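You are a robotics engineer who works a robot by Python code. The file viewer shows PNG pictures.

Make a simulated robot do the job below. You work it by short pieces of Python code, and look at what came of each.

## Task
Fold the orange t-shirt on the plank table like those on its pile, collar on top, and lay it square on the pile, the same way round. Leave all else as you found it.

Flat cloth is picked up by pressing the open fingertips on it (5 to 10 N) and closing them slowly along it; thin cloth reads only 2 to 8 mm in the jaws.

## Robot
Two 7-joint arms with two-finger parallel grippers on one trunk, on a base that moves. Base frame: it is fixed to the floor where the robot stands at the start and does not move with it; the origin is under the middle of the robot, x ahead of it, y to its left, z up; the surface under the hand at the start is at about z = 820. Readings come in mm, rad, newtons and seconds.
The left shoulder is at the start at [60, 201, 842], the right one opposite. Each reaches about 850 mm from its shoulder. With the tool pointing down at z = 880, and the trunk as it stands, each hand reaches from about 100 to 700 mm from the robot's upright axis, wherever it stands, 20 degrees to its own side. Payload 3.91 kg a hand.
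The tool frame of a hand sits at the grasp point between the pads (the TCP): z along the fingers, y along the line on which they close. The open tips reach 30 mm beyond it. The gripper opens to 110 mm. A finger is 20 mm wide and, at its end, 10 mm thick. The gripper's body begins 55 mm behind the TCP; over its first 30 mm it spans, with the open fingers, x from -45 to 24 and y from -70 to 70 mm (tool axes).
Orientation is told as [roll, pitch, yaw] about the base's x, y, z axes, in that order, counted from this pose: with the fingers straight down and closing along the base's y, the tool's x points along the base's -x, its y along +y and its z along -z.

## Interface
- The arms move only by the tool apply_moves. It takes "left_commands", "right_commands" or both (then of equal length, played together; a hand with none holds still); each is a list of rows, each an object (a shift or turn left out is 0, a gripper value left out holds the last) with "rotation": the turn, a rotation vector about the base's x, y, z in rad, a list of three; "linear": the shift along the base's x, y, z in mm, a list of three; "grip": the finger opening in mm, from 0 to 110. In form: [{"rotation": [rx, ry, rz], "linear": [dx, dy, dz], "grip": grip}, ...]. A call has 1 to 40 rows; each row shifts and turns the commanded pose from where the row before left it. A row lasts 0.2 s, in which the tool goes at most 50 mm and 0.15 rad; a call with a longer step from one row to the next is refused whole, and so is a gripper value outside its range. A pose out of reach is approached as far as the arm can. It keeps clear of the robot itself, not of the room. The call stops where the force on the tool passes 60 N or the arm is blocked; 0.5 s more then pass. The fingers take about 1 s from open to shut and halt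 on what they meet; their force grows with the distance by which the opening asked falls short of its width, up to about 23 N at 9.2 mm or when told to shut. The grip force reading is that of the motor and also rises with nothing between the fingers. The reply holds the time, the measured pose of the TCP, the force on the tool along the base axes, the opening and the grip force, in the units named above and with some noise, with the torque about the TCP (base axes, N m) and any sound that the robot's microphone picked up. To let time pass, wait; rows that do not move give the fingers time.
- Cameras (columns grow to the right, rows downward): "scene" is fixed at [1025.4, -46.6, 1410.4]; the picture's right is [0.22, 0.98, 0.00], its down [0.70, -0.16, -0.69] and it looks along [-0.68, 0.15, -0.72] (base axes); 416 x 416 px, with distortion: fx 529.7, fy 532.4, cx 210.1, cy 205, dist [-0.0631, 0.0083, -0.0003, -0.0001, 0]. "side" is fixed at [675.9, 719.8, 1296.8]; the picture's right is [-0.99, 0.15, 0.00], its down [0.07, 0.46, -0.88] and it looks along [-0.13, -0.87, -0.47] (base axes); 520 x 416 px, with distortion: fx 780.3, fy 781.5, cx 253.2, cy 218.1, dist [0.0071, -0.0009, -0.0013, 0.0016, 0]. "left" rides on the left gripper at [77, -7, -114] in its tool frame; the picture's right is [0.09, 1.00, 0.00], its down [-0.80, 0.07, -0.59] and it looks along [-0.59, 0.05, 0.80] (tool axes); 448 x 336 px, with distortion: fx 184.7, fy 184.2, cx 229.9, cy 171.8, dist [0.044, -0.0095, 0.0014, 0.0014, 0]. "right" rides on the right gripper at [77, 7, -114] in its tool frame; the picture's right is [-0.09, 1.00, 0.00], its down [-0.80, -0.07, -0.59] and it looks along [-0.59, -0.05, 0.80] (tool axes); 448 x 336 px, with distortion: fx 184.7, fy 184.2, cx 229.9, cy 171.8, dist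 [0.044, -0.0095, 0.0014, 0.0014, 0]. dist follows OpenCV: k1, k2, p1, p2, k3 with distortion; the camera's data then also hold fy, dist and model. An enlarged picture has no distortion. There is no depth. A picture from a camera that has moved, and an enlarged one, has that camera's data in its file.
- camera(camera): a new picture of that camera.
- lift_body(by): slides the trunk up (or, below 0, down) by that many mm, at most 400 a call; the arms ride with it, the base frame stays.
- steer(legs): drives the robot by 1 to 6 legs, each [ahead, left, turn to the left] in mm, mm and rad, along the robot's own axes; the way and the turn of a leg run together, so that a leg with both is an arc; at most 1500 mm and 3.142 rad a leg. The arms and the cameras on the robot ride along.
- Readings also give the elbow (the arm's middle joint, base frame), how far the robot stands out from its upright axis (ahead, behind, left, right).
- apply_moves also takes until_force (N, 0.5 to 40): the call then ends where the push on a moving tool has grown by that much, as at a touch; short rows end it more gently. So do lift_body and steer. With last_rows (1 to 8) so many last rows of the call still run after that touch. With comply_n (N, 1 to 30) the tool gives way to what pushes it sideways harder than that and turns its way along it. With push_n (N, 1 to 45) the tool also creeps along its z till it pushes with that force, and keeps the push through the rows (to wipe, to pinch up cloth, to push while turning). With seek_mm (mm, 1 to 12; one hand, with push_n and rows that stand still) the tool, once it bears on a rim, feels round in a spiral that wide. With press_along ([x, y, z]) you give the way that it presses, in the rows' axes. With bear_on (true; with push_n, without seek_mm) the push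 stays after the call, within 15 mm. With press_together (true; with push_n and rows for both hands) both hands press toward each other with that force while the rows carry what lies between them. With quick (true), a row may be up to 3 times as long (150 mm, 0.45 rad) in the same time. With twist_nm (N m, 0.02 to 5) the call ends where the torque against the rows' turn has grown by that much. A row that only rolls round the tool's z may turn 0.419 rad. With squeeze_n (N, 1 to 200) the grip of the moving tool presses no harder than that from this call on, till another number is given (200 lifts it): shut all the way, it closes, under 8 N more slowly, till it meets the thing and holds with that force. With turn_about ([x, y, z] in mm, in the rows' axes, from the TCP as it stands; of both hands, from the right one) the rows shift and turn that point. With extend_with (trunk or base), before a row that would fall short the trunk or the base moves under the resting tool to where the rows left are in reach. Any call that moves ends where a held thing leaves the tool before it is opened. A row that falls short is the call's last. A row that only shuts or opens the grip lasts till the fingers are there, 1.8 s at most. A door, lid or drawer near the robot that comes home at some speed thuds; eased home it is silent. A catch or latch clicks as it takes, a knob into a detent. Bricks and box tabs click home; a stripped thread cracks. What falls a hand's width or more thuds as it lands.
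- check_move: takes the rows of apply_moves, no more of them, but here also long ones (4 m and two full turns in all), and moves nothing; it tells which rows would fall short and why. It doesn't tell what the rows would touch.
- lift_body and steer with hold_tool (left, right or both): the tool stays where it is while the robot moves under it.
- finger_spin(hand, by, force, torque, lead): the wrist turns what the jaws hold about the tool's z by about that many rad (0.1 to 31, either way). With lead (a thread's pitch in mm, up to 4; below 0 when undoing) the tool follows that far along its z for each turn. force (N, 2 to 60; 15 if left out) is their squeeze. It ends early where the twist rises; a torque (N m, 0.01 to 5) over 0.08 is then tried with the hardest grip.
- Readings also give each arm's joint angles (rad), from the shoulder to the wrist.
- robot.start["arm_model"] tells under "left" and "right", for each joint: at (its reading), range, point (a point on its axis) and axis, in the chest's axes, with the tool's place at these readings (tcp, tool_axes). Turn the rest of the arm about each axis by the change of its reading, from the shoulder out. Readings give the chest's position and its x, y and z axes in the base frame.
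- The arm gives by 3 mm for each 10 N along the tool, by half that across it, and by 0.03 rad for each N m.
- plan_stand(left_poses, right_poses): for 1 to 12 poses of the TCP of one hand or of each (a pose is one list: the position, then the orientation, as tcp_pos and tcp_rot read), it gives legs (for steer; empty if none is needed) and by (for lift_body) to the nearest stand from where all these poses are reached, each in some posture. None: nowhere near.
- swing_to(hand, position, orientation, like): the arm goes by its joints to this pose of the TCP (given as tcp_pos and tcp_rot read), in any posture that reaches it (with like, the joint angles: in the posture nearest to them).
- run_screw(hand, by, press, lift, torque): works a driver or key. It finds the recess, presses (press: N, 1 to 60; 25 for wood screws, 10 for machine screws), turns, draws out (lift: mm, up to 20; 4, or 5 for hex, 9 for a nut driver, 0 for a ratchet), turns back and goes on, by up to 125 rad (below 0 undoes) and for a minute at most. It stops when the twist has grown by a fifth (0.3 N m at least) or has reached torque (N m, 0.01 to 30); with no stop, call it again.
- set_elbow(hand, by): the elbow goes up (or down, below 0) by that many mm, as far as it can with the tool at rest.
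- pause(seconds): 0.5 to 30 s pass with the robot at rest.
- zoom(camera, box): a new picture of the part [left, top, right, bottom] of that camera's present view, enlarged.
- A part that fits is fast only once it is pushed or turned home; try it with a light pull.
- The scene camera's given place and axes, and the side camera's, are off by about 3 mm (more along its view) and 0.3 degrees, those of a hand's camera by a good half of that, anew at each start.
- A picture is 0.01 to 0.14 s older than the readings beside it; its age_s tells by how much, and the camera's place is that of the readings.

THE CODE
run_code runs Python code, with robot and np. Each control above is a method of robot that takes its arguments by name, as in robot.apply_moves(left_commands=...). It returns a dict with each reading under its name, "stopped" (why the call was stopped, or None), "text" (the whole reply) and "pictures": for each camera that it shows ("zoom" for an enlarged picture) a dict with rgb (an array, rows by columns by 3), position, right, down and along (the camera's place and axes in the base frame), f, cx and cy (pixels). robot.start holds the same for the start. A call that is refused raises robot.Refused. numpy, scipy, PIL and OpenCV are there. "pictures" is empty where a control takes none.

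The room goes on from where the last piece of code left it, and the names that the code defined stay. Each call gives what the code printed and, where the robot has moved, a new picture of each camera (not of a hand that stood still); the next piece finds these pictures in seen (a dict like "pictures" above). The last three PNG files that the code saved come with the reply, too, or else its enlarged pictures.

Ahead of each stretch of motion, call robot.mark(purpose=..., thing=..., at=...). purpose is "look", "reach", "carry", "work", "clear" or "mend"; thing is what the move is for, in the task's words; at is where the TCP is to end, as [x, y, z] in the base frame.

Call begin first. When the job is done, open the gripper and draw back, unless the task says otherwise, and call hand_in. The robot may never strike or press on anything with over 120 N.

Request:
begin()

```text
The code runs in /workdir/runs/start0.
time: 0.0
left_tcp_pos: [479.2, 262.5, 1060.7]
left_tcp_rot: [0.0, 0.002, 0.0]
left_wrist_force: [0.0, 0.0, 0.0]
left_torque: [0.0, 0.0, 0.0]
left_finger_gap: 109.9
left_grasp_force: 0.0
left_joint angles: [-0.22, 0.41, -0.023, 0.803, -0.365, 1.976, 0.063]
left_elbow: [191.0, 280.0, 1144.0]
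right_tcp_pos: [364.7, -96.1, 1012.8]
right_tcp_rot: [0.0, 0.002, 0.0]
right_wrist_force: [0.0, 0.0, 0.0]
right_torque: [0.0, 0.0, 0.0]
right_finger_gap: 109.9
right_grasp_force: 0.1
right_joint angles: [-0.527, 0.202, 0.145, 1.415, -0.305, 1.742, 0.653]
right_elbow: [119.0, -283.0, 1165.0]
trunk travel left (down, up): [-286.0, 304.0]
robot x, y, heading: [1.8, 0.9, -0.004]
stands out: [520.0, 290.0, 350.0, 360.0]
chest position: [1.4, 0.2, 842.2]
chest axes: [[1.0, 0.0, -0.0016], [0.0, 1.0, -0.0003], [0.0016, 0.0003, 1.0]]
at 0 s; pictures: scene, right, left, side
```

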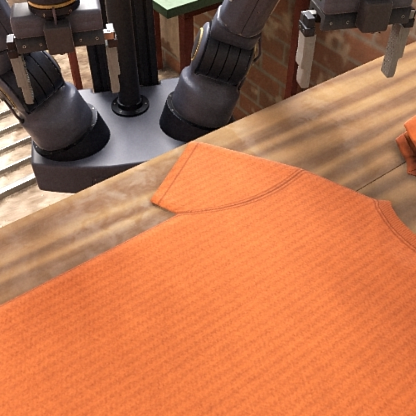

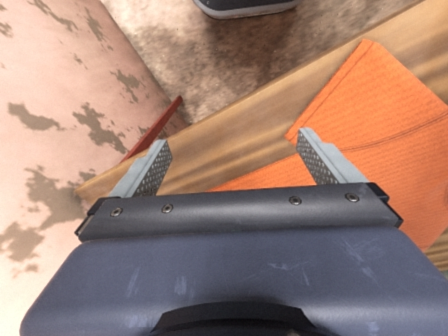

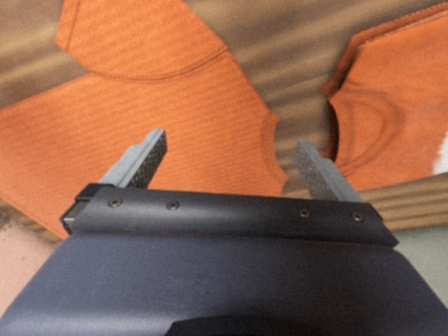

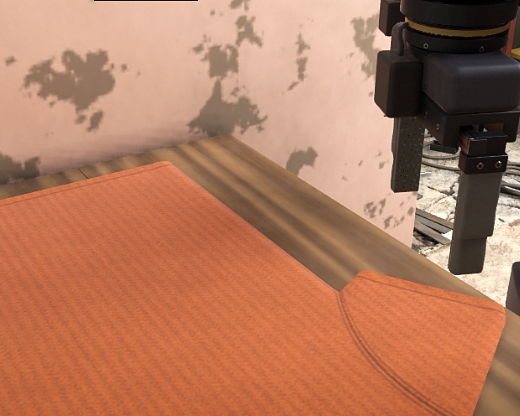

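```python
import cv2, numpy as np
from PIL import Image
s=robot.start
print([k for k in s.keys()])
for k,p in s['pictures'].items():
    print(k,{a:(b if a!='rgb' else b.shape) for a,b in p.items()})
print(s['arm_model'])
for k in ['left','right']:
    im=s['pictures'][k]['rgb']
    Image.fromarray(cv2.resize(im,None,fx=2.5,fy=2.5,interpolation=cv2.INTER_CUBIC)).save(f'{k}0.png')
```

```text
['stopped', 'text', 'time', 'left_tcp_pos', 'left_tcp_rot', 'left_wrist_force', 'left_torque', 'left_finger_gap', 'left_grasp_force', 'left_joint angles', 'left_elbow', 'right_tcp_pos', 'right_tcp_rot', 'right_wrist_force', 'right_torque', 'right_finger_gap', 'right_grasp_force', 'right_joint angles', 'right_elbow', 'trunk travel left (down, up)', 'robot x, y, heading', 'stands out', 'chest position', 'chest axes', 'pictures', 'arm_model']
scene {'position': array([1025.4,  -46.6, 1410.4]), 'right': array([0.2195, 0.9756, 0.    ]), 'down': array([ 0.703 , -0.1582, -0.6933]), 'along': array([-0.6764,  0.1522, -0.7206]), 'f': 529.7, 'cx': 210.1, 'cy': 205.0, 'fy': 532.4, 'dist': array([-0.0631,  0.0083, -0.0003, -0.0001,  0.    ]), 'model': 'radial', 'age_s': 0.036, 'rgb': (416, 416, 3)}
right {'position': array([ 287.2,  -89. , 1127.1]), 'right': array([ 8.820e-02,  9.961e-01, -7.000e-04]), 'down': array([ 0.8021, -0.0706,  0.593 ]), 'along': array([ 0.5907, -0.0529, -0.8052]), 'f': 184.7, 'cx': 229.9, 'cy': 171.8, 'fy': 184.2, 'dist': array([ 0.044 , -0.0095,  0.0014,  0.0014,  0.    ]), 'model': 'radial', 'age_s': 0.049, 'rgb': (336, 448, 3)}
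left {'position': array([ 401.8,  256. , 1174.8]), 'right': array([-8.830e-02,  9.961e-01, -1.000e-04]), 'down': array([0.8024, 0.0712, 0.5925]), 'along': array([ 0.5902,  0.0523, -0.8056]), 'f': 184.7, 'cx': 229.9, 'cy': 171.8, 'fy': 184.2, 'dist': array([ 0.044 , -0.0095,  0.0014,  0.0014,  0.    ]), 'model': 'radial', 'age_s': 0.038, 'rgb': (336, 448, 3)}
side {'position': array([ 675.9,  719.8, 1296.8]), 'right': array([-0.9883,  0.1524,  0.    ]), 'down': array([ 0.0717,  0.4646, -0.8826]), 'along': array([-0.1345, -0.8723, -0.4701]), 'f': 780.3, 'cx': 253.2, 'cy': 218.1, 'fy': 781.5, 'dist': array([ 0.0071, -0.0009, -0.0013,  0.0016,  0.    ]), 'model': 'radial', 'age_s': 0.045, 'rgb': (416, 520, 3)}
{'left': {'at': [-0.22026, 0.40963, -0.02251, 0.80285, -0.36477, 1.97641, 0.06283], 'range': [[-2.25147, 2.25147], [-1.46608, 2.05949], [-2.56563, 2.56563], [0.03491, 2.6529], [-2.86234, 2.86234], [-2.00713, 2.00713], [-3.00197, 3.00197]], 'point': [[58.9, 146.0, -150.8], [58.6, 201.2, 0.4], [97.9, 224.8, 90.8], [189.5, 279.8, 301.9], [281.1, 274.1, 341.4], [475.5, 261.9, 425.4], [475.6, 262.0, 355.4]], 'axis': [[-0.0015, 0.3427, 0.9395], [0.2191, 0.9167, -0.334], [-0.3873, -0.2325, -0.8922], [0.1989, 0.9238, -0.3271], [-0.9166, 0.0573, -0.3957], [0.0621, 0.9981, 0.0005], [-0.0012, -0.0004, 1.0]], 'slides': [False, False, False, False, False, False, False], 'tcp': [475.8, 262.0, 220.4], 'tool_axes': [[-1.0, -0.0007, -0.0012], [-0.0007, 1.0, 0.0004], [0.0012, 0.0004, -1.0]]}, 'right': {'at': [-0.52709, 0.20211, 0.14451, 1.41494, -0.30561, 1.74271, 0.65188], 'range': [[-2.25147, 2.25147], [-1.46608, 2.05949], [-2.56563, 2.56563], [0.03491, 2.6529], [-2.86234, 2.86234], [-2.00713, 2.00713], [-3.00197, 3.00197]], 'point': [[58.9, -146.4, -150.9], [58.6, -201.6, 0.3], [76.1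, -226.1, 97.1], [116.8, -283.2, 323.1], [194.9, -223.5, 340.3], [361.0, -96.6, 377.0], [361.1, -96.6, 307.0]], 'axis': [[0.0015, 0.3431, -0.9393], [-0.5036, 0.8118, 0.2957], [0.172, -0.2413, 0.9551], [-0.6203, 0.7267, 0.2953], [0.7828, 0.5979, 0.1727], [-0.6069, 0.7948, -0.0011], [0.002, 0.0002, -1.0]], 'slides': [False, False, False, False, False, False, False], 'tcp': [361.4, -96.6, 172.0], 'tool_axes': [[-1.0, -0.0002, -0.002], [-0.0002, 1.0, 0.0002], [0.002, 0.0002, -1.0]]}}
at 0 s; pictures: left0.png, right0.png
```

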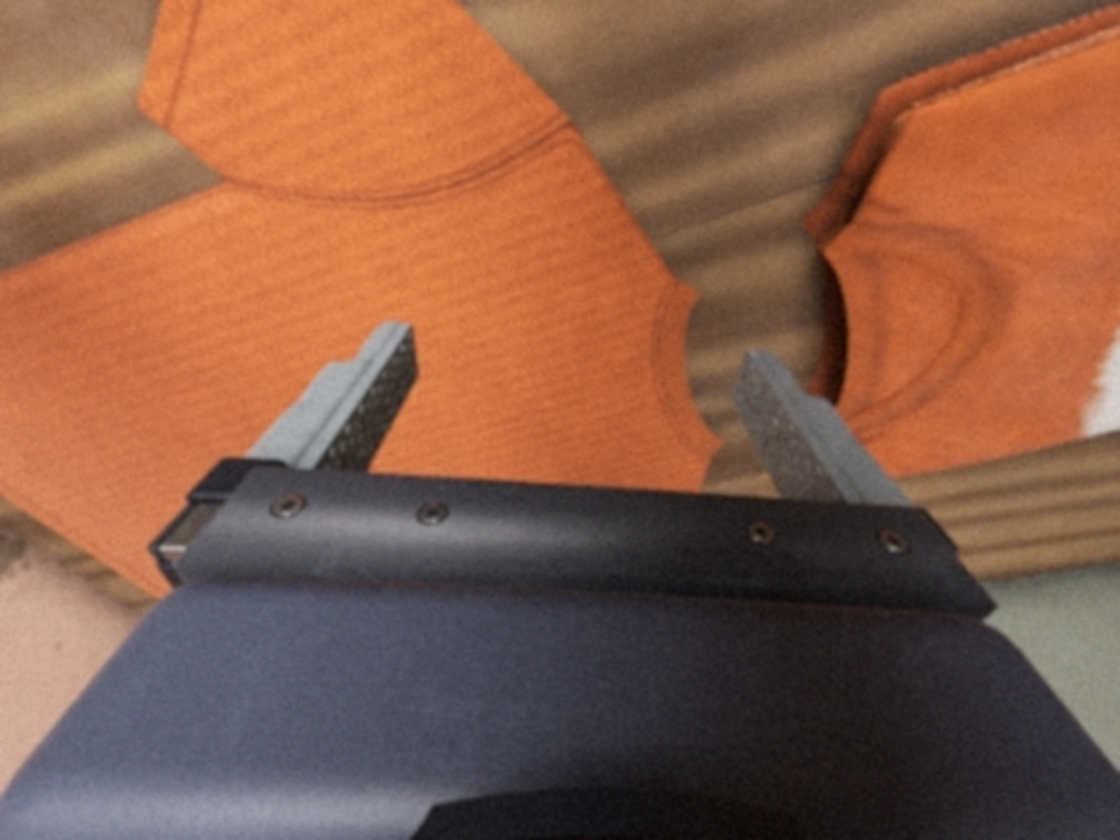

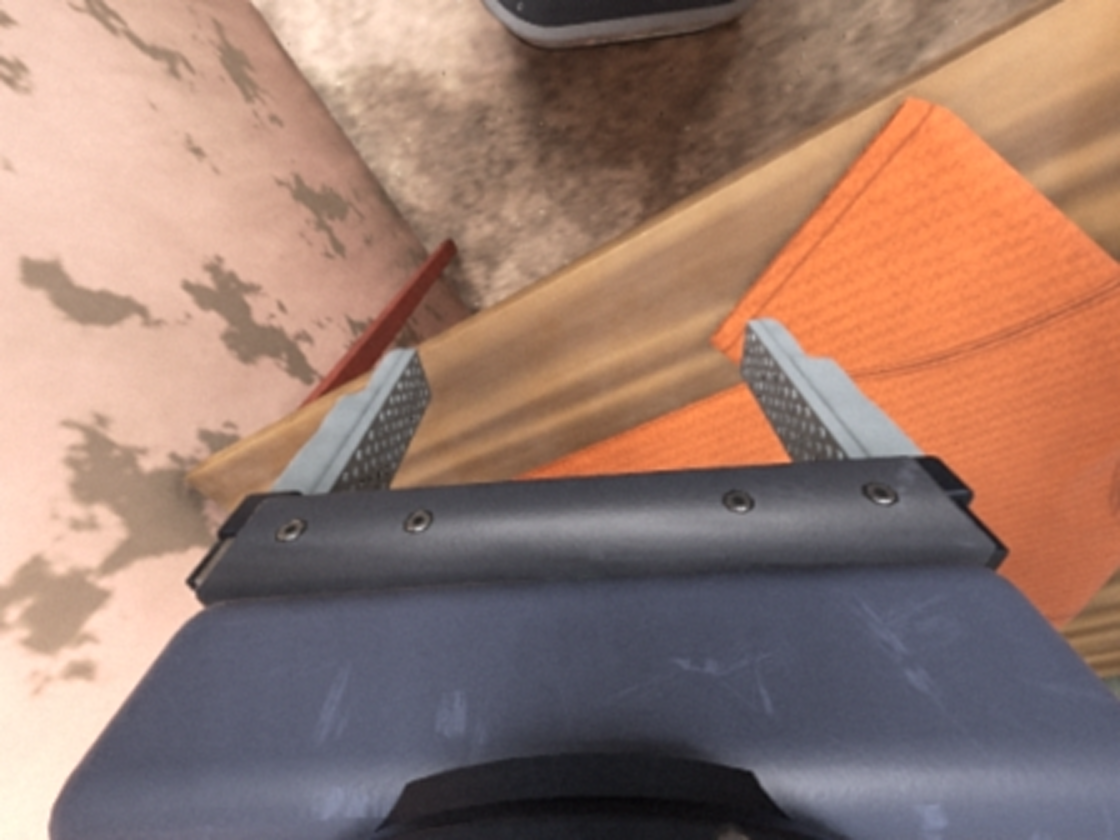

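```python
def proj(p,P):
    P=np.asarray(P,float); d=P-p['position']
    z=d@p['along']; x=(d@p['right'])/z; y=(d@p['down'])/z
    k=p.get('dist'); 
    if k is not None:
        r2=x*x+y*y; rad=1+k[0]*r2+k[1]*r2*r2+k[4]*r2**3
        xd=x*rad+2*k[2]*x*y+k[3]*(r2+2*x*x); yd=y*rad+k[2]*(r2+2*y*y)+2*k[3]*x*y
        bad=(r2>3.3)
    else: xd,yd=x,y; bad=z<0
    u=xd*p['f']+p['cx']; v=yd*p.get('fy',p['f'])+p['cy']
    u=np.where((z<=1)|bad,-1e4,u)
    return np.stack([u,v],-1)
def ray(p,uv):
    K=np.array([[p['f'],0,p['cx']],[0,p.get('fy',p['f']),p['cy']],[0,0,1]])
    k=p.get('dist'); k=np.zeros(5) if k is None else np.array(k,float)
    q=cv2.undistortPointsIter(np.array(uv,float).reshape(-1,1,2),K,k,None,None,(3,50,1e-9)).reshape(-1,2)
    return q[:,:1]*p['right']+q[:,1:]*p['down']+p['along']
def bp(p,uv,z=820):
    d=ray(p,uv); t=(z-p['position'][2])/d[:,2]
    return (p['position']+d*t[:,None]).round(1)
def tri(obs):
    A=np.zeros((3,3));b=np.zeros(3)
    for p,uv in obs:
        d=ray(p,[uv])[0]; d/=np.linalg.norm(d); M=np.eye(3)-np.outer(d,d); A+=M;b+=M@p['position']
    X=np.linalg.solve(A,b)
    return X.round(1),[ (proj(p,X)-uv).round(1) for p,uv in obs]
def top(p,z=820,xr=(100,1300),yr=(-700,900),sc=0.7,grid=True,step=100):
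    # up = +x, left = +y
    xs=np.arange(xr[1],xr[0],-1/sc); ys=np.arange(yr[1],yr[0],-1/sc)
    X,Y=np.meshgrid(xs,ys,indexing='ij')
    uv=proj(p,np.stack([X,Y,np.full_like(X,z)],-1)).astype(np.float32)
    im=cv2.remap(p['rgb'],uv[...,0],uv[...,1],cv2.INTER_CUBIC,borderValue=0)
    im=np.ascontiguousarray(im)
    if grid: im=addgrid(im,xr,yr,sc,step)
    return im
def addgrid(im,xr,yr,sc,step=100):
    o=im.copy()
    for x in range(int(np.ceil(xr[0]/step))*step,int(xr[1])+1,step):
        r=int(round((xr[1]-x)*sc)); cv2.line(o,(0,r),(im.shape[1],r),(0,255,255),1)
    for y in range(int(np.ceil(yr[0]/step))*step,int(yr[1])+1,step):
        c=int(round((yr[1]-y)*sc)); cv2.line(o,(c,0),(c,im.shape[0]),(0,255,255),1)
    im=cv2.addWeighted(im,0.72,o,0.28,0)
    for x in range(int(np.ceil(xr[0]/step))*step,int(xr[1])+1,step):
        r=int(round((xr[1]-x)*sc)); cv2.putText(im,str(x),(2,r-2),0,0.4,(255,255,255),1)
    for y in range(int(np.ceil(yr[0]/step))*step,int(yr[1])+1,step):
        c=int(round((yr[1]-y)*sc)); cv2.putText(im,str(y),(c+2,12),0,0.4,(255,255,255),1)
    return im
def save(im,n): Image.fromarray(im).save(n)
P0=s['pictures']
save(top(P0['left']),'a.png'); save(top(P0['scene']),'b.png'); save(top(P0['side']),'c.png')
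```

```text
at 0 s; pictures: a.png, b.png, c.png
```

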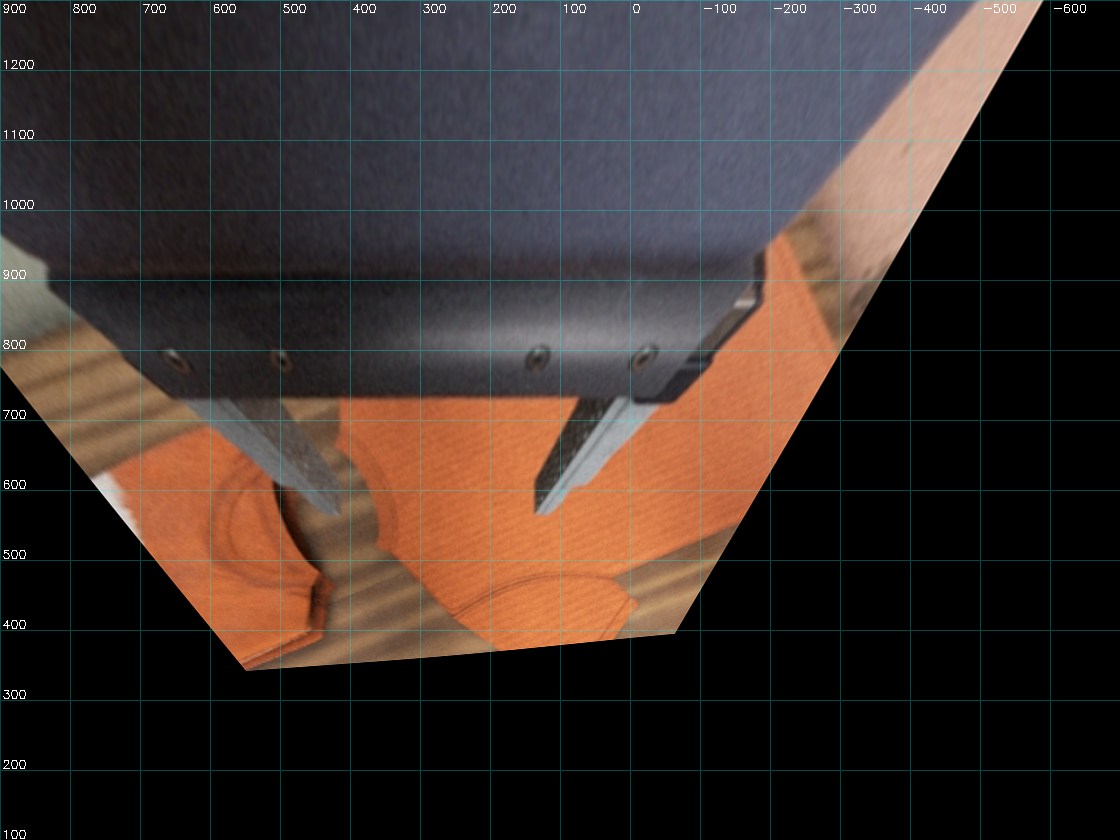

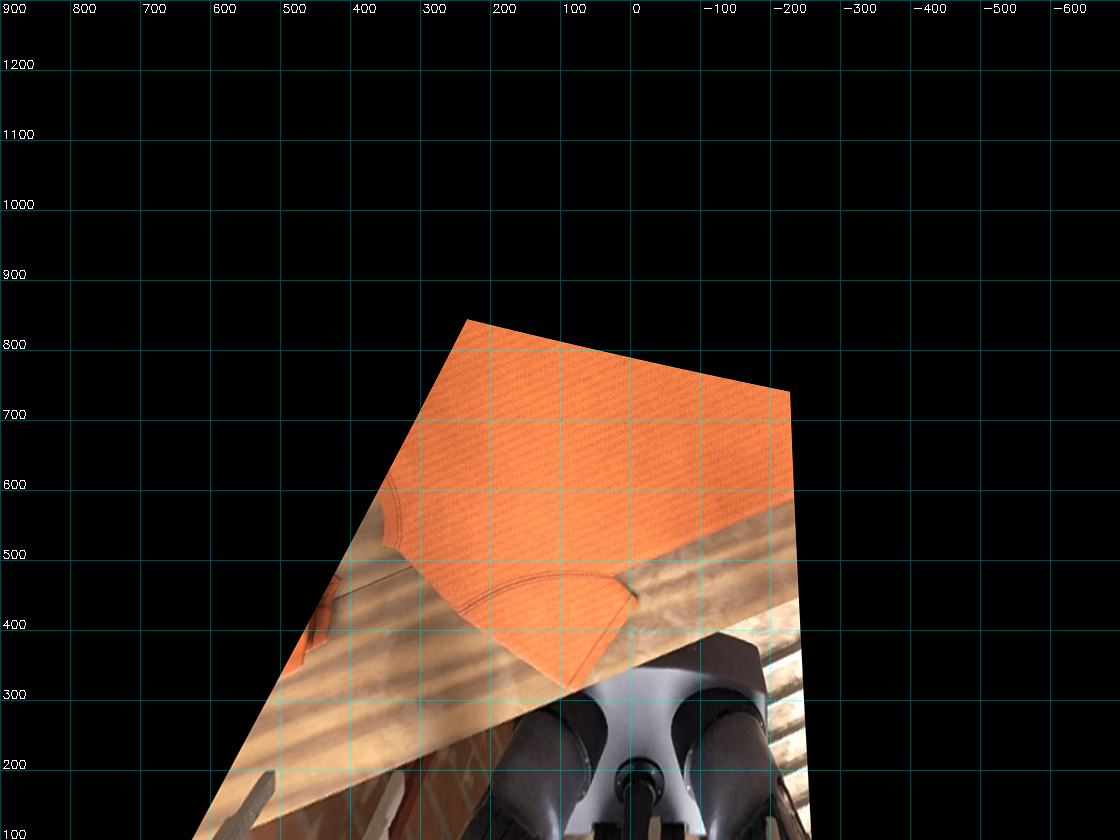

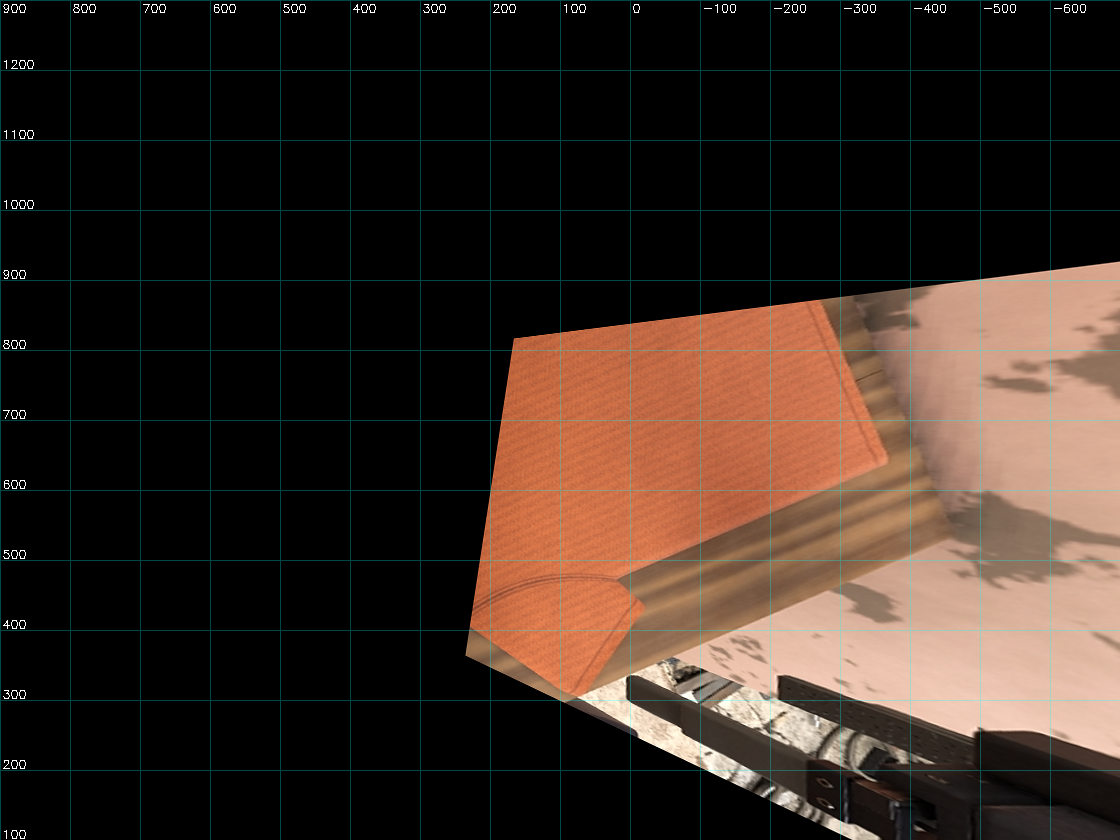

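```python
z1=robot.zoom(camera='left',box=[298,0,448,200])
z2=robot.zoom(camera='scene',box=[336,90,416,250])
z3=robot.zoom(camera='right',box=[100,0,348,186])
for z in (z1,z2,z3):
    p=z['pictures']['zoom']; print({a:(b if a!='rgb' else b.shape) for a,b in p.items()})
```

```text
{'position': array([ 401.8,  256. , 1174.8]), 'right': array([-8.830e-02,  9.961e-01, -1.000e-04]), 'down': array([0.8024, 0.0712, 0.5925]), 'along': array([ 0.5902,  0.0523, -0.8056]), 'f': 315.0, 'cx': 61.6, 'cy': 284.9, 'age_s': 0.038, 'rgb': (333, 448, 3)}
{'position': array([1025.4,  -46.6, 1410.4]), 'right': array([0.2195, 0.9756, 0.    ]), 'down': array([ 0.703 , -0.1582, -0.6933]), 'along': array([-0.6764,  0.1522, -0.7206]), 'f': 1368.0, 'cx': -143.9, 'cy': 299.0, 'age_s': 0.036, 'rgb': (416, 416, 3)}
{'position': array([ 287.2,  -89. , 1127.1]), 'right': array([ 8.820e-02,  9.961e-01, -7.000e-04]), 'down': array([ 0.8021, -0.0706,  0.593 ]), 'along': array([ 0.5907, -0.0529, -0.8052]), 'f': 337.6, 'cx': 234.8, 'cy': 306.7, 'age_s': 0.049, 'rgb': (333, 448, 3)}
at 0 s; pictures: 002_zoom.png, 003_zoom.png, 004_zoom.png
```

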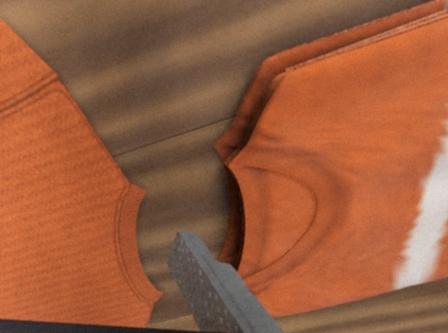

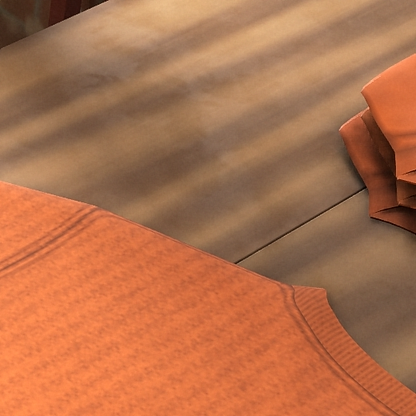

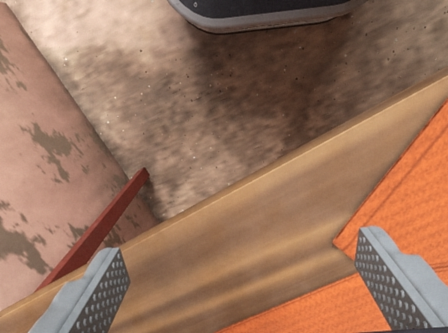

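```python
zs=[robot.zoom(camera='scene',box=[130,110,260,240])['pictures']['zoom'],
robot.zoom(camera='side',box=[320,220,520,380])['pictures']['zoom'],
robot.zoom(camera='side',box=[100,100,300,260])['pictures']['zoom']]
for i,z in enumerate(zs): save(cv2.resize(z['rgb'],None,fx=2,fy=2,interpolation=cv2.INTER_CUBIC),f'z{i}.png')
```

```text
at 0 s; pictures: z0.png, z1.png, z2.png
```

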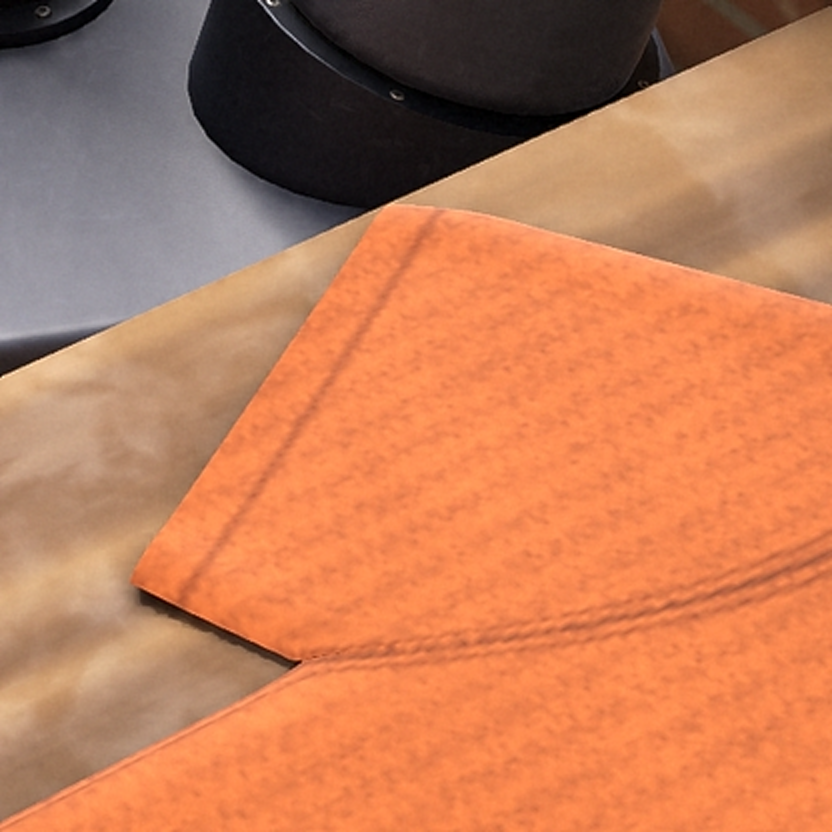

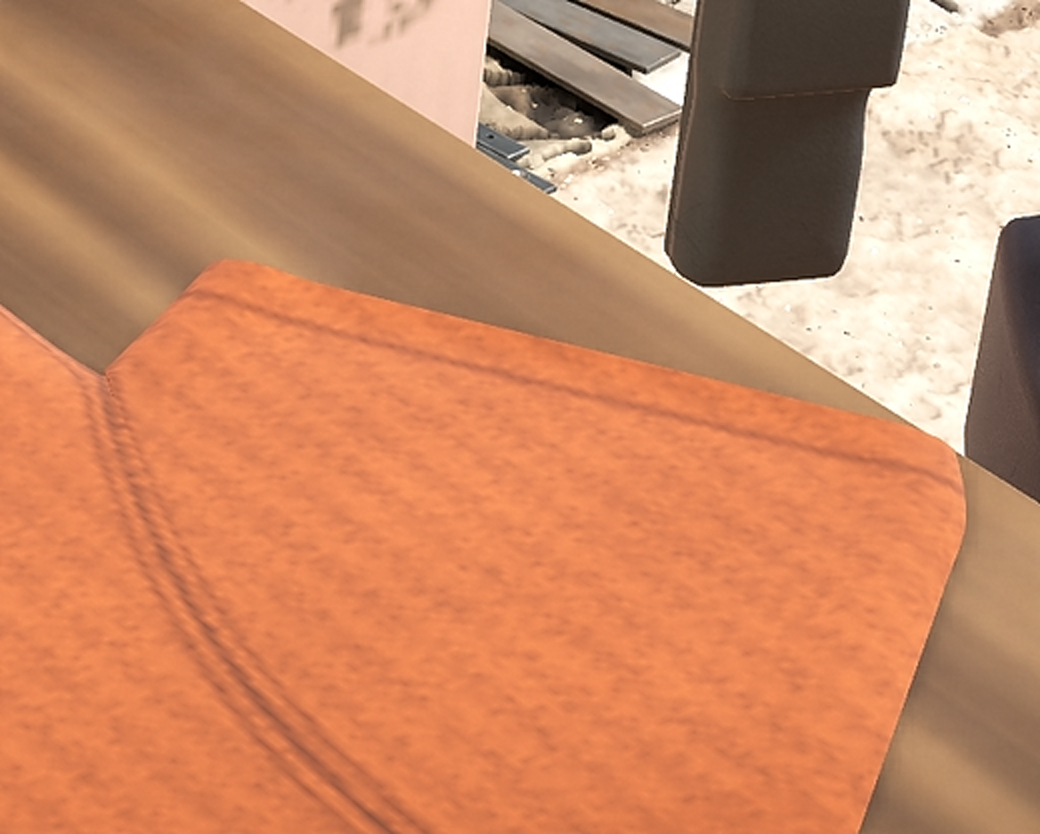

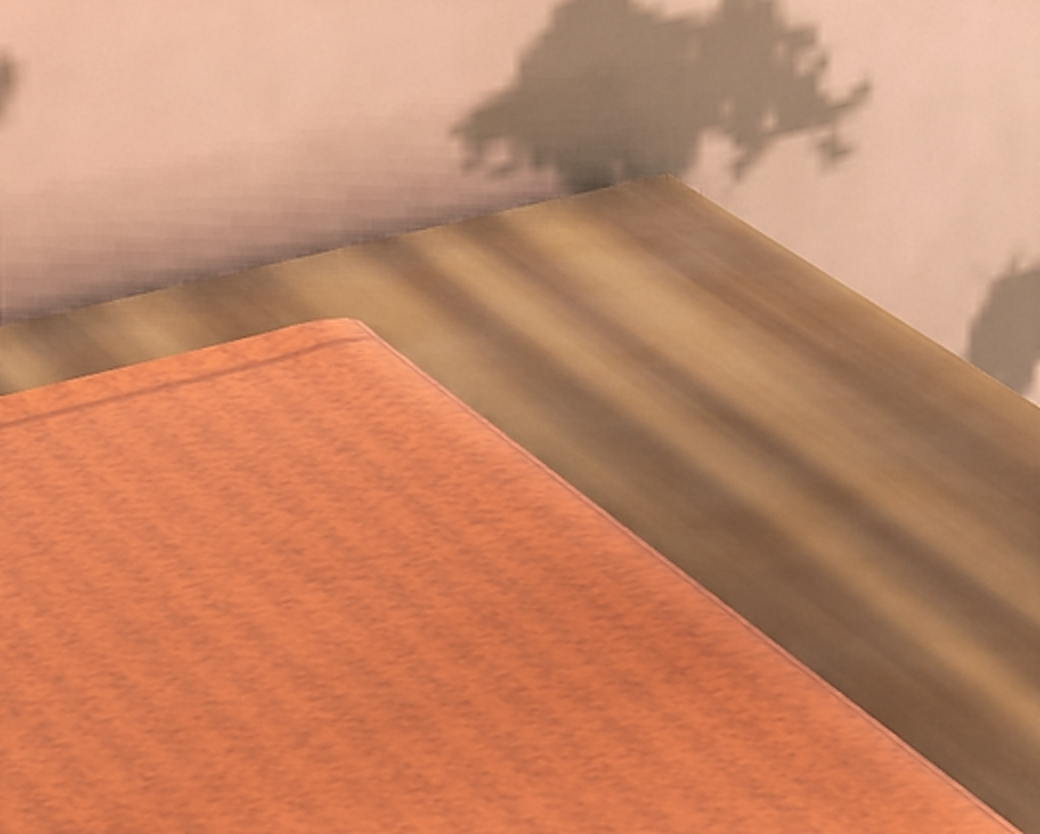

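```python
h=lambda u,v:((u+.5)/2-.5,(v+.5)/2-.5)
print('armpit',tri([(zs[0],h(300,661)),(zs[1],h(106,376))]))
print('sleeve low',tri([(zs[0],h(131,583)),(zs[1],h(225,260))]))
print('sleeve tip',tri([(zs[0],h(385,206)),(zs[1],h(948,441))]))
for z in (815,820,825):
    e=np.vstack([bp(zs[0],[h(0,377),h(830,7)],z),bp(P0['scene'],[(0,303),(300,92),(385,55)],z)])
    e2=np.vstack([bp(zs[1],[h(243,0),h(1038,503)],z),bp(zs[2],[h(668,174),h(1038,407)],z)])
    print(z,np.polyfit(e[:,1],e[:,0],1),np.polyfit(e2[:,1],e2[:,0],1))
print(bp(zs[2],[h(668,174),h(0,325),h(352,319),h(0,395),h(1022,833)],820))
print(bp(zs[2],[h(352,319),h(0,395),h(1022,833)],826))
```

```text
armpit (array([473.7,  24.2, 820. ]), [array([-2.2, -5.2]), array([-4.5,  4.7])])
sleeve low (array([438.7, -11.9, 821.9]), [array([-3.1, -8.1]), array([-6.5,  7.2])])
sleeve tip (array([310.6,  77. , 821.2]), [array([-2.1, -6.3]), array([-5.8,  6.8])])
815 [ -0.57195912 394.40749841] [ -0.42748191 330.15895695]
820 [ -0.57182112 399.42402458] [ -0.42740278 336.97823721]
825 [ -0.57181292 404.52485958] [ -0.42743313 343.73998257]
[[ 534.7 -462.3  820. ]
 [ 739.9 -376.   820. ]
 [ 639.2 -364.8  820. ]
 [ 739.  -327.4  820. ]
 [ 505.1  -53.   820. ]]
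[[ 639.6 -351.2  826. ]
 [ 738.2 -314.3  826. ]
 [ 507.3  -43.3  826. ]]
at 0 s; pictures: none, as the robot has not moved
```

```python
TH=0.404
EA=np.array([np.cos(TH),np.sin(TH),0]); EL=np.array([-np.sin(TH),np.cos(TH),0]); EZ=np.array([0,0,1.])
RT=np.stack([EA,EL,EZ],1)
def T2B(p): return np.asarray(p,float)@RT.T
def B2T(p): return np.asarray(p,float)@RT
def tcam(p):
    q=dict(p)
    for k in ('position','right','down','along'): q[k]=B2T(p[k])
    return q
def ttop(p,z=820,xr=(200,1200),yr=(-750,800),sc=0.75,**k): return top(tcam(p),z,xr,yr,sc,**k)
def tbp(p,uv,z=820): return bp(tcam(p),uv,z)
za=robot.zoom(camera='scene',box=[0,0,260,260])['pictures']['zoom']
save(cv2.resize(za['rgb'],None,fx=2,fy=2,interpolation=cv2.INTER_CUBIC),'a.png')
save(ttop(P0['right'],z=0,xr=(-200,900),yr=(-1000,500)),'b.png')
save(ttop(P0['left'],z=822),'c.png')
```

```text
at 0 s; pictures: a.png, b.png, c.png
```

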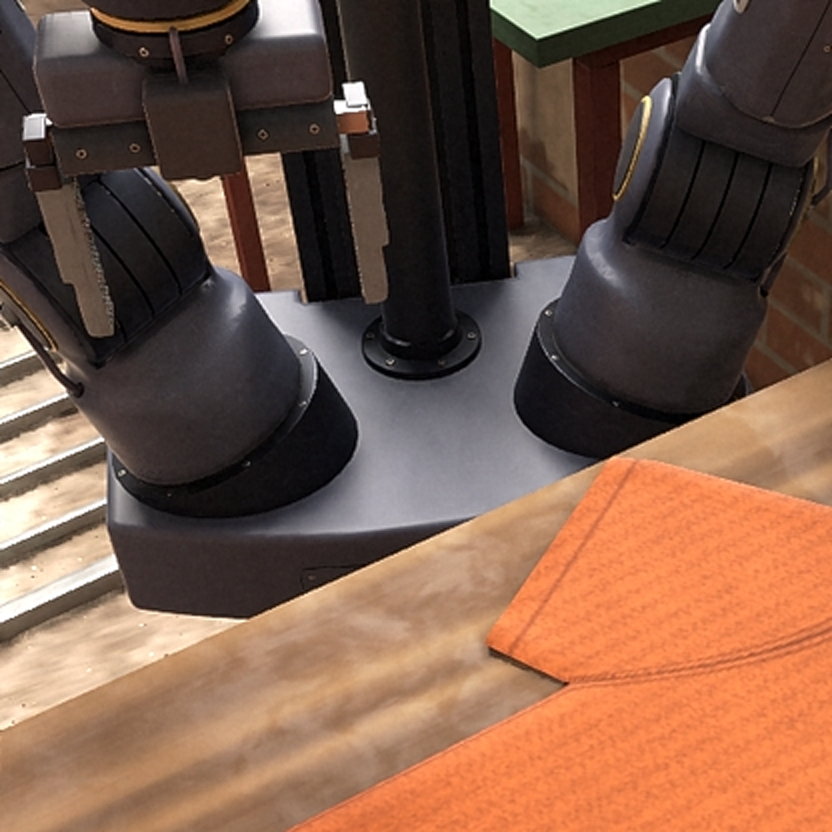

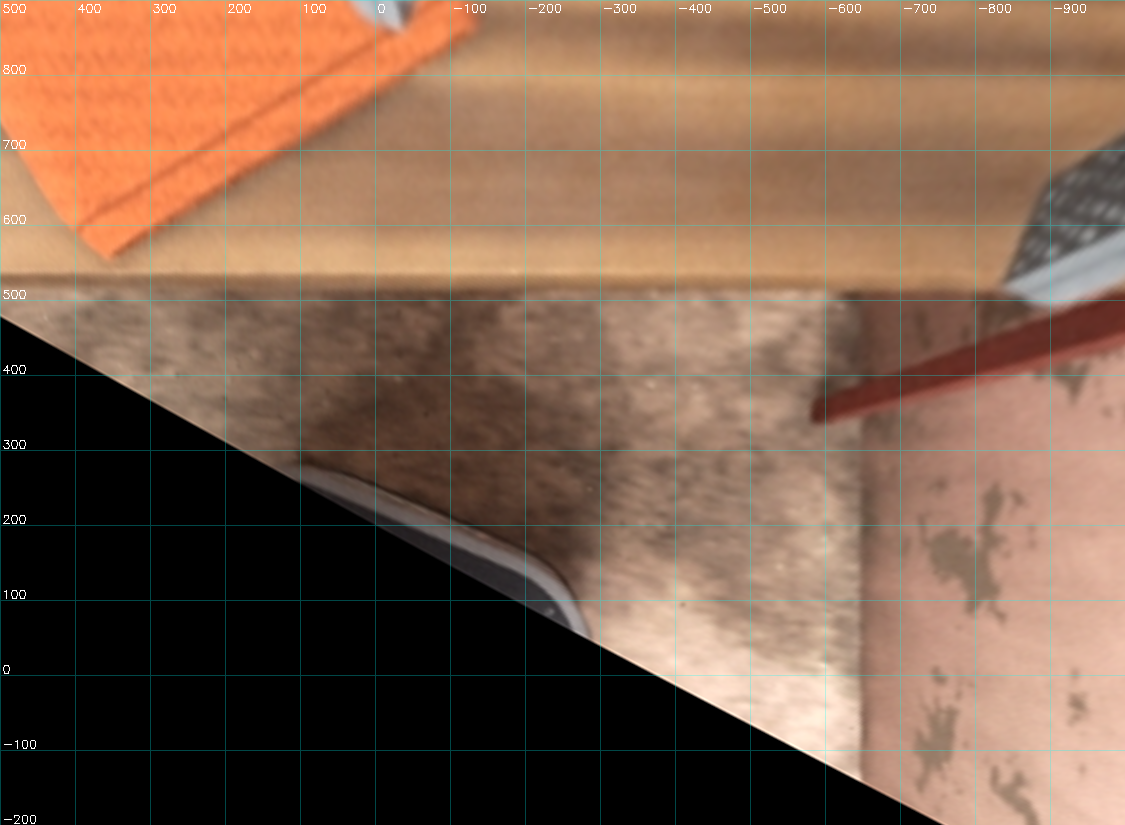

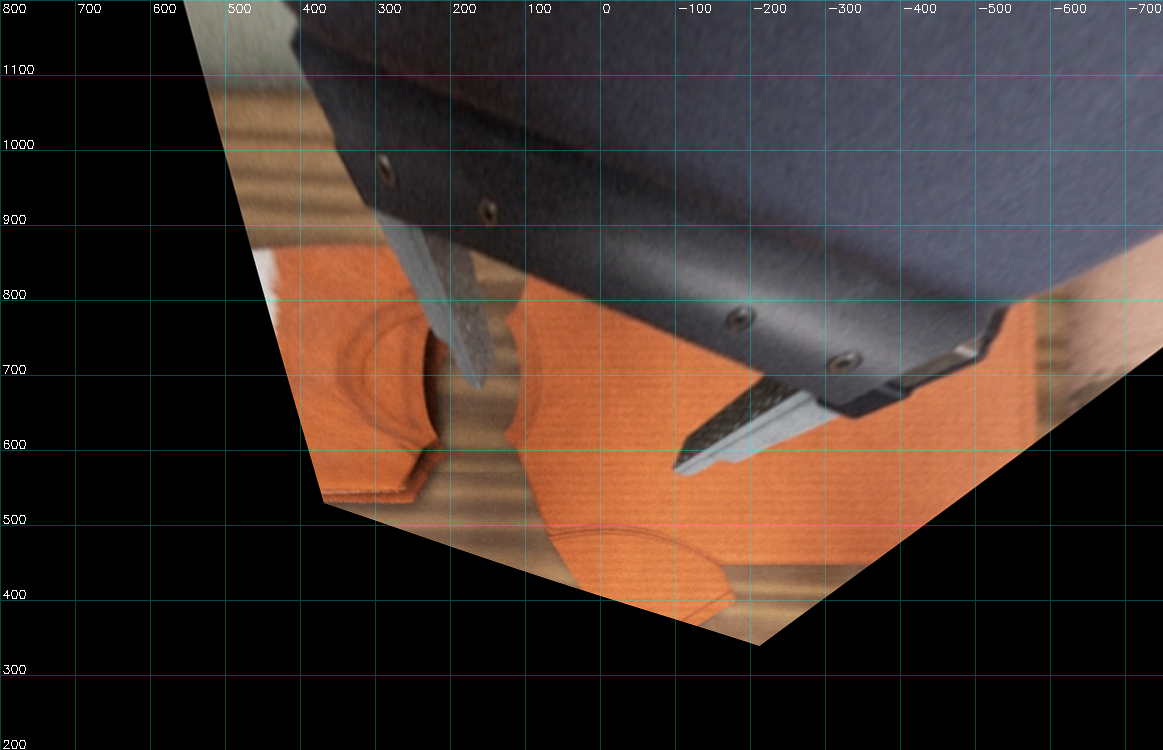

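```python
zb=robot.zoom(camera='side',box=[70,0,230,60])['pictures']['zoom']
zc=robot.zoom(camera='right',box=[0,150,150,336])['pictures']['zoom']
zd=robot.zoom(camera='left',box=[0,150,150,336])['pictures']['zoom']
print(zb['rgb'].shape)
```

```text
(417, 520, 3)
at 0 s; pictures: 009_zoom.png, 010_zoom.png, 011_zoom.png
```

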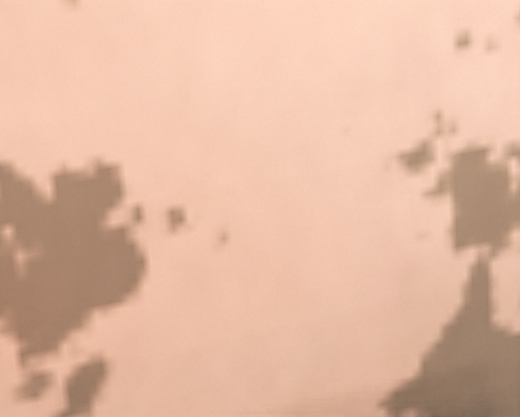

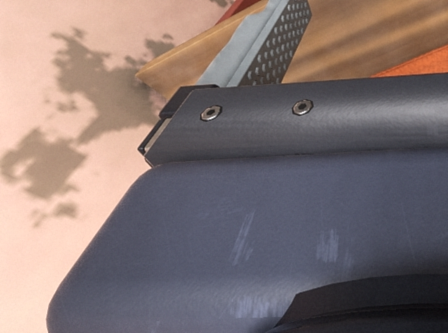

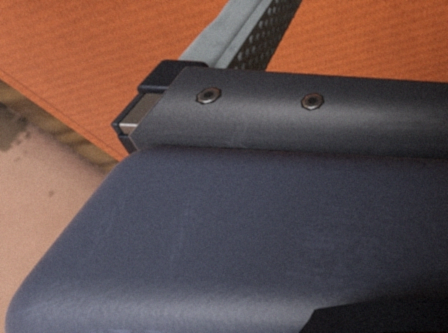

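```python
from scipy.spatial.transform import Rotation as Ro
robot.mark(purpose='reach',thing='orange t-shirt',at=[479,262,1360])
r=robot.lift_body(by=295)
print(r['text'])
P1={k:robot.camera(camera=k)['pictures'][k] for k in ('left','right','scene')}
```

```text
time: 4.1
left_tcp_pos: [479.7, 262.3, 1355.0]
left_tcp_rot: [0.0, 0.004, 0.0]
left_wrist_force: [0.3, 0.1, -0.1]
left_torque: [-0.02, 0.04, 0.0]
left_finger_gap: 109.9
left_grasp_force: 0.1
left_joint angles: [-0.222, 0.41, -0.023, 0.803, -0.365, 1.977, 0.063]
left_elbow: [191.0, 280.0, 1438.0]
right_tcp_pos: [365.2, -96.3, 1306.9]
right_tcp_rot: [0.0, 0.002, 0.0]
right_wrist_force: [0.0, -0.1, -0.1]
right_torque: [0.02, 0.0, 0.0]
right_finger_gap: 109.9
right_grasp_force: 0.1
right_joint angles: [-0.531, 0.202, 0.138, 1.415, -0.304, 1.742, 0.651]
right_elbow: [118.0, -283.0, 1460.0]
trunk travel left (down, up): [-581.0, 9.0]
robot x, y, heading: [1.8, 0.9, -0.004]
stands out: [520.0, 290.0, 350.0, 360.0]
chest position: [1.9, 0.3, 1136.6]
chest axes: [[1.0, 0.0, -0.0017], [0.0, 1.0, -0.0002], [0.0017, 0.0002, 1.0]]
at 4 s; pictures: scene, right, left, side
```

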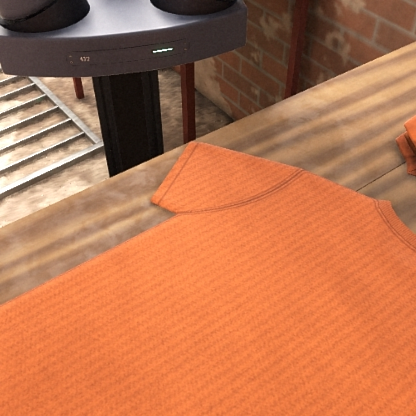

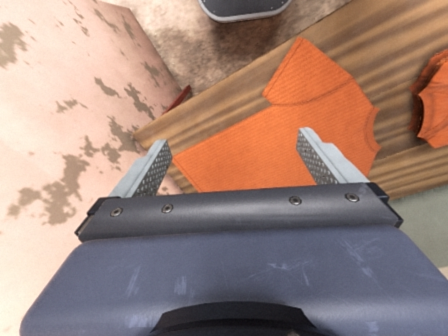

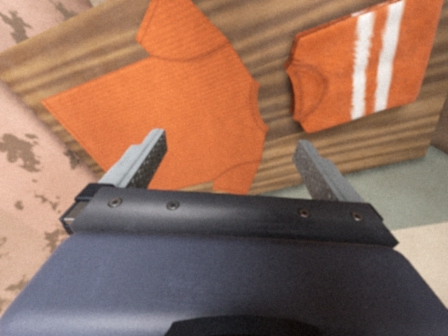

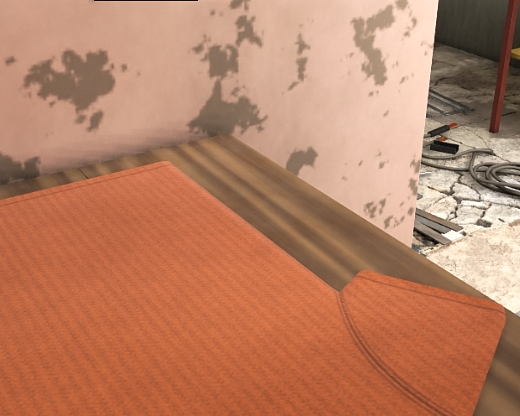

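```python
zp=robot.zoom(camera='left',box=[275,0,448,140])['pictures']['zoom']
zq=robot.zoom(camera='right',box=[370,30,448,160])['pictures']['zoom']
zs1=robot.zoom(camera='left',box=[20,0,290,200])['pictures']['zoom']
save(cv2.resize(zp['rgb'],None,fx=2.5,fy=2.5,interpolation=cv2.INTER_CUBIC),'a.png')
save(cv2.resize(zq['rgb'],None,fx=2.5,fy=2.5,interpolation=cv2.INTER_CUBIC),'b.png')
save(ttop(P1['left'],z=822),'c.png')
```

```text
at 4 s; pictures: a.png, b.png, c.png
```

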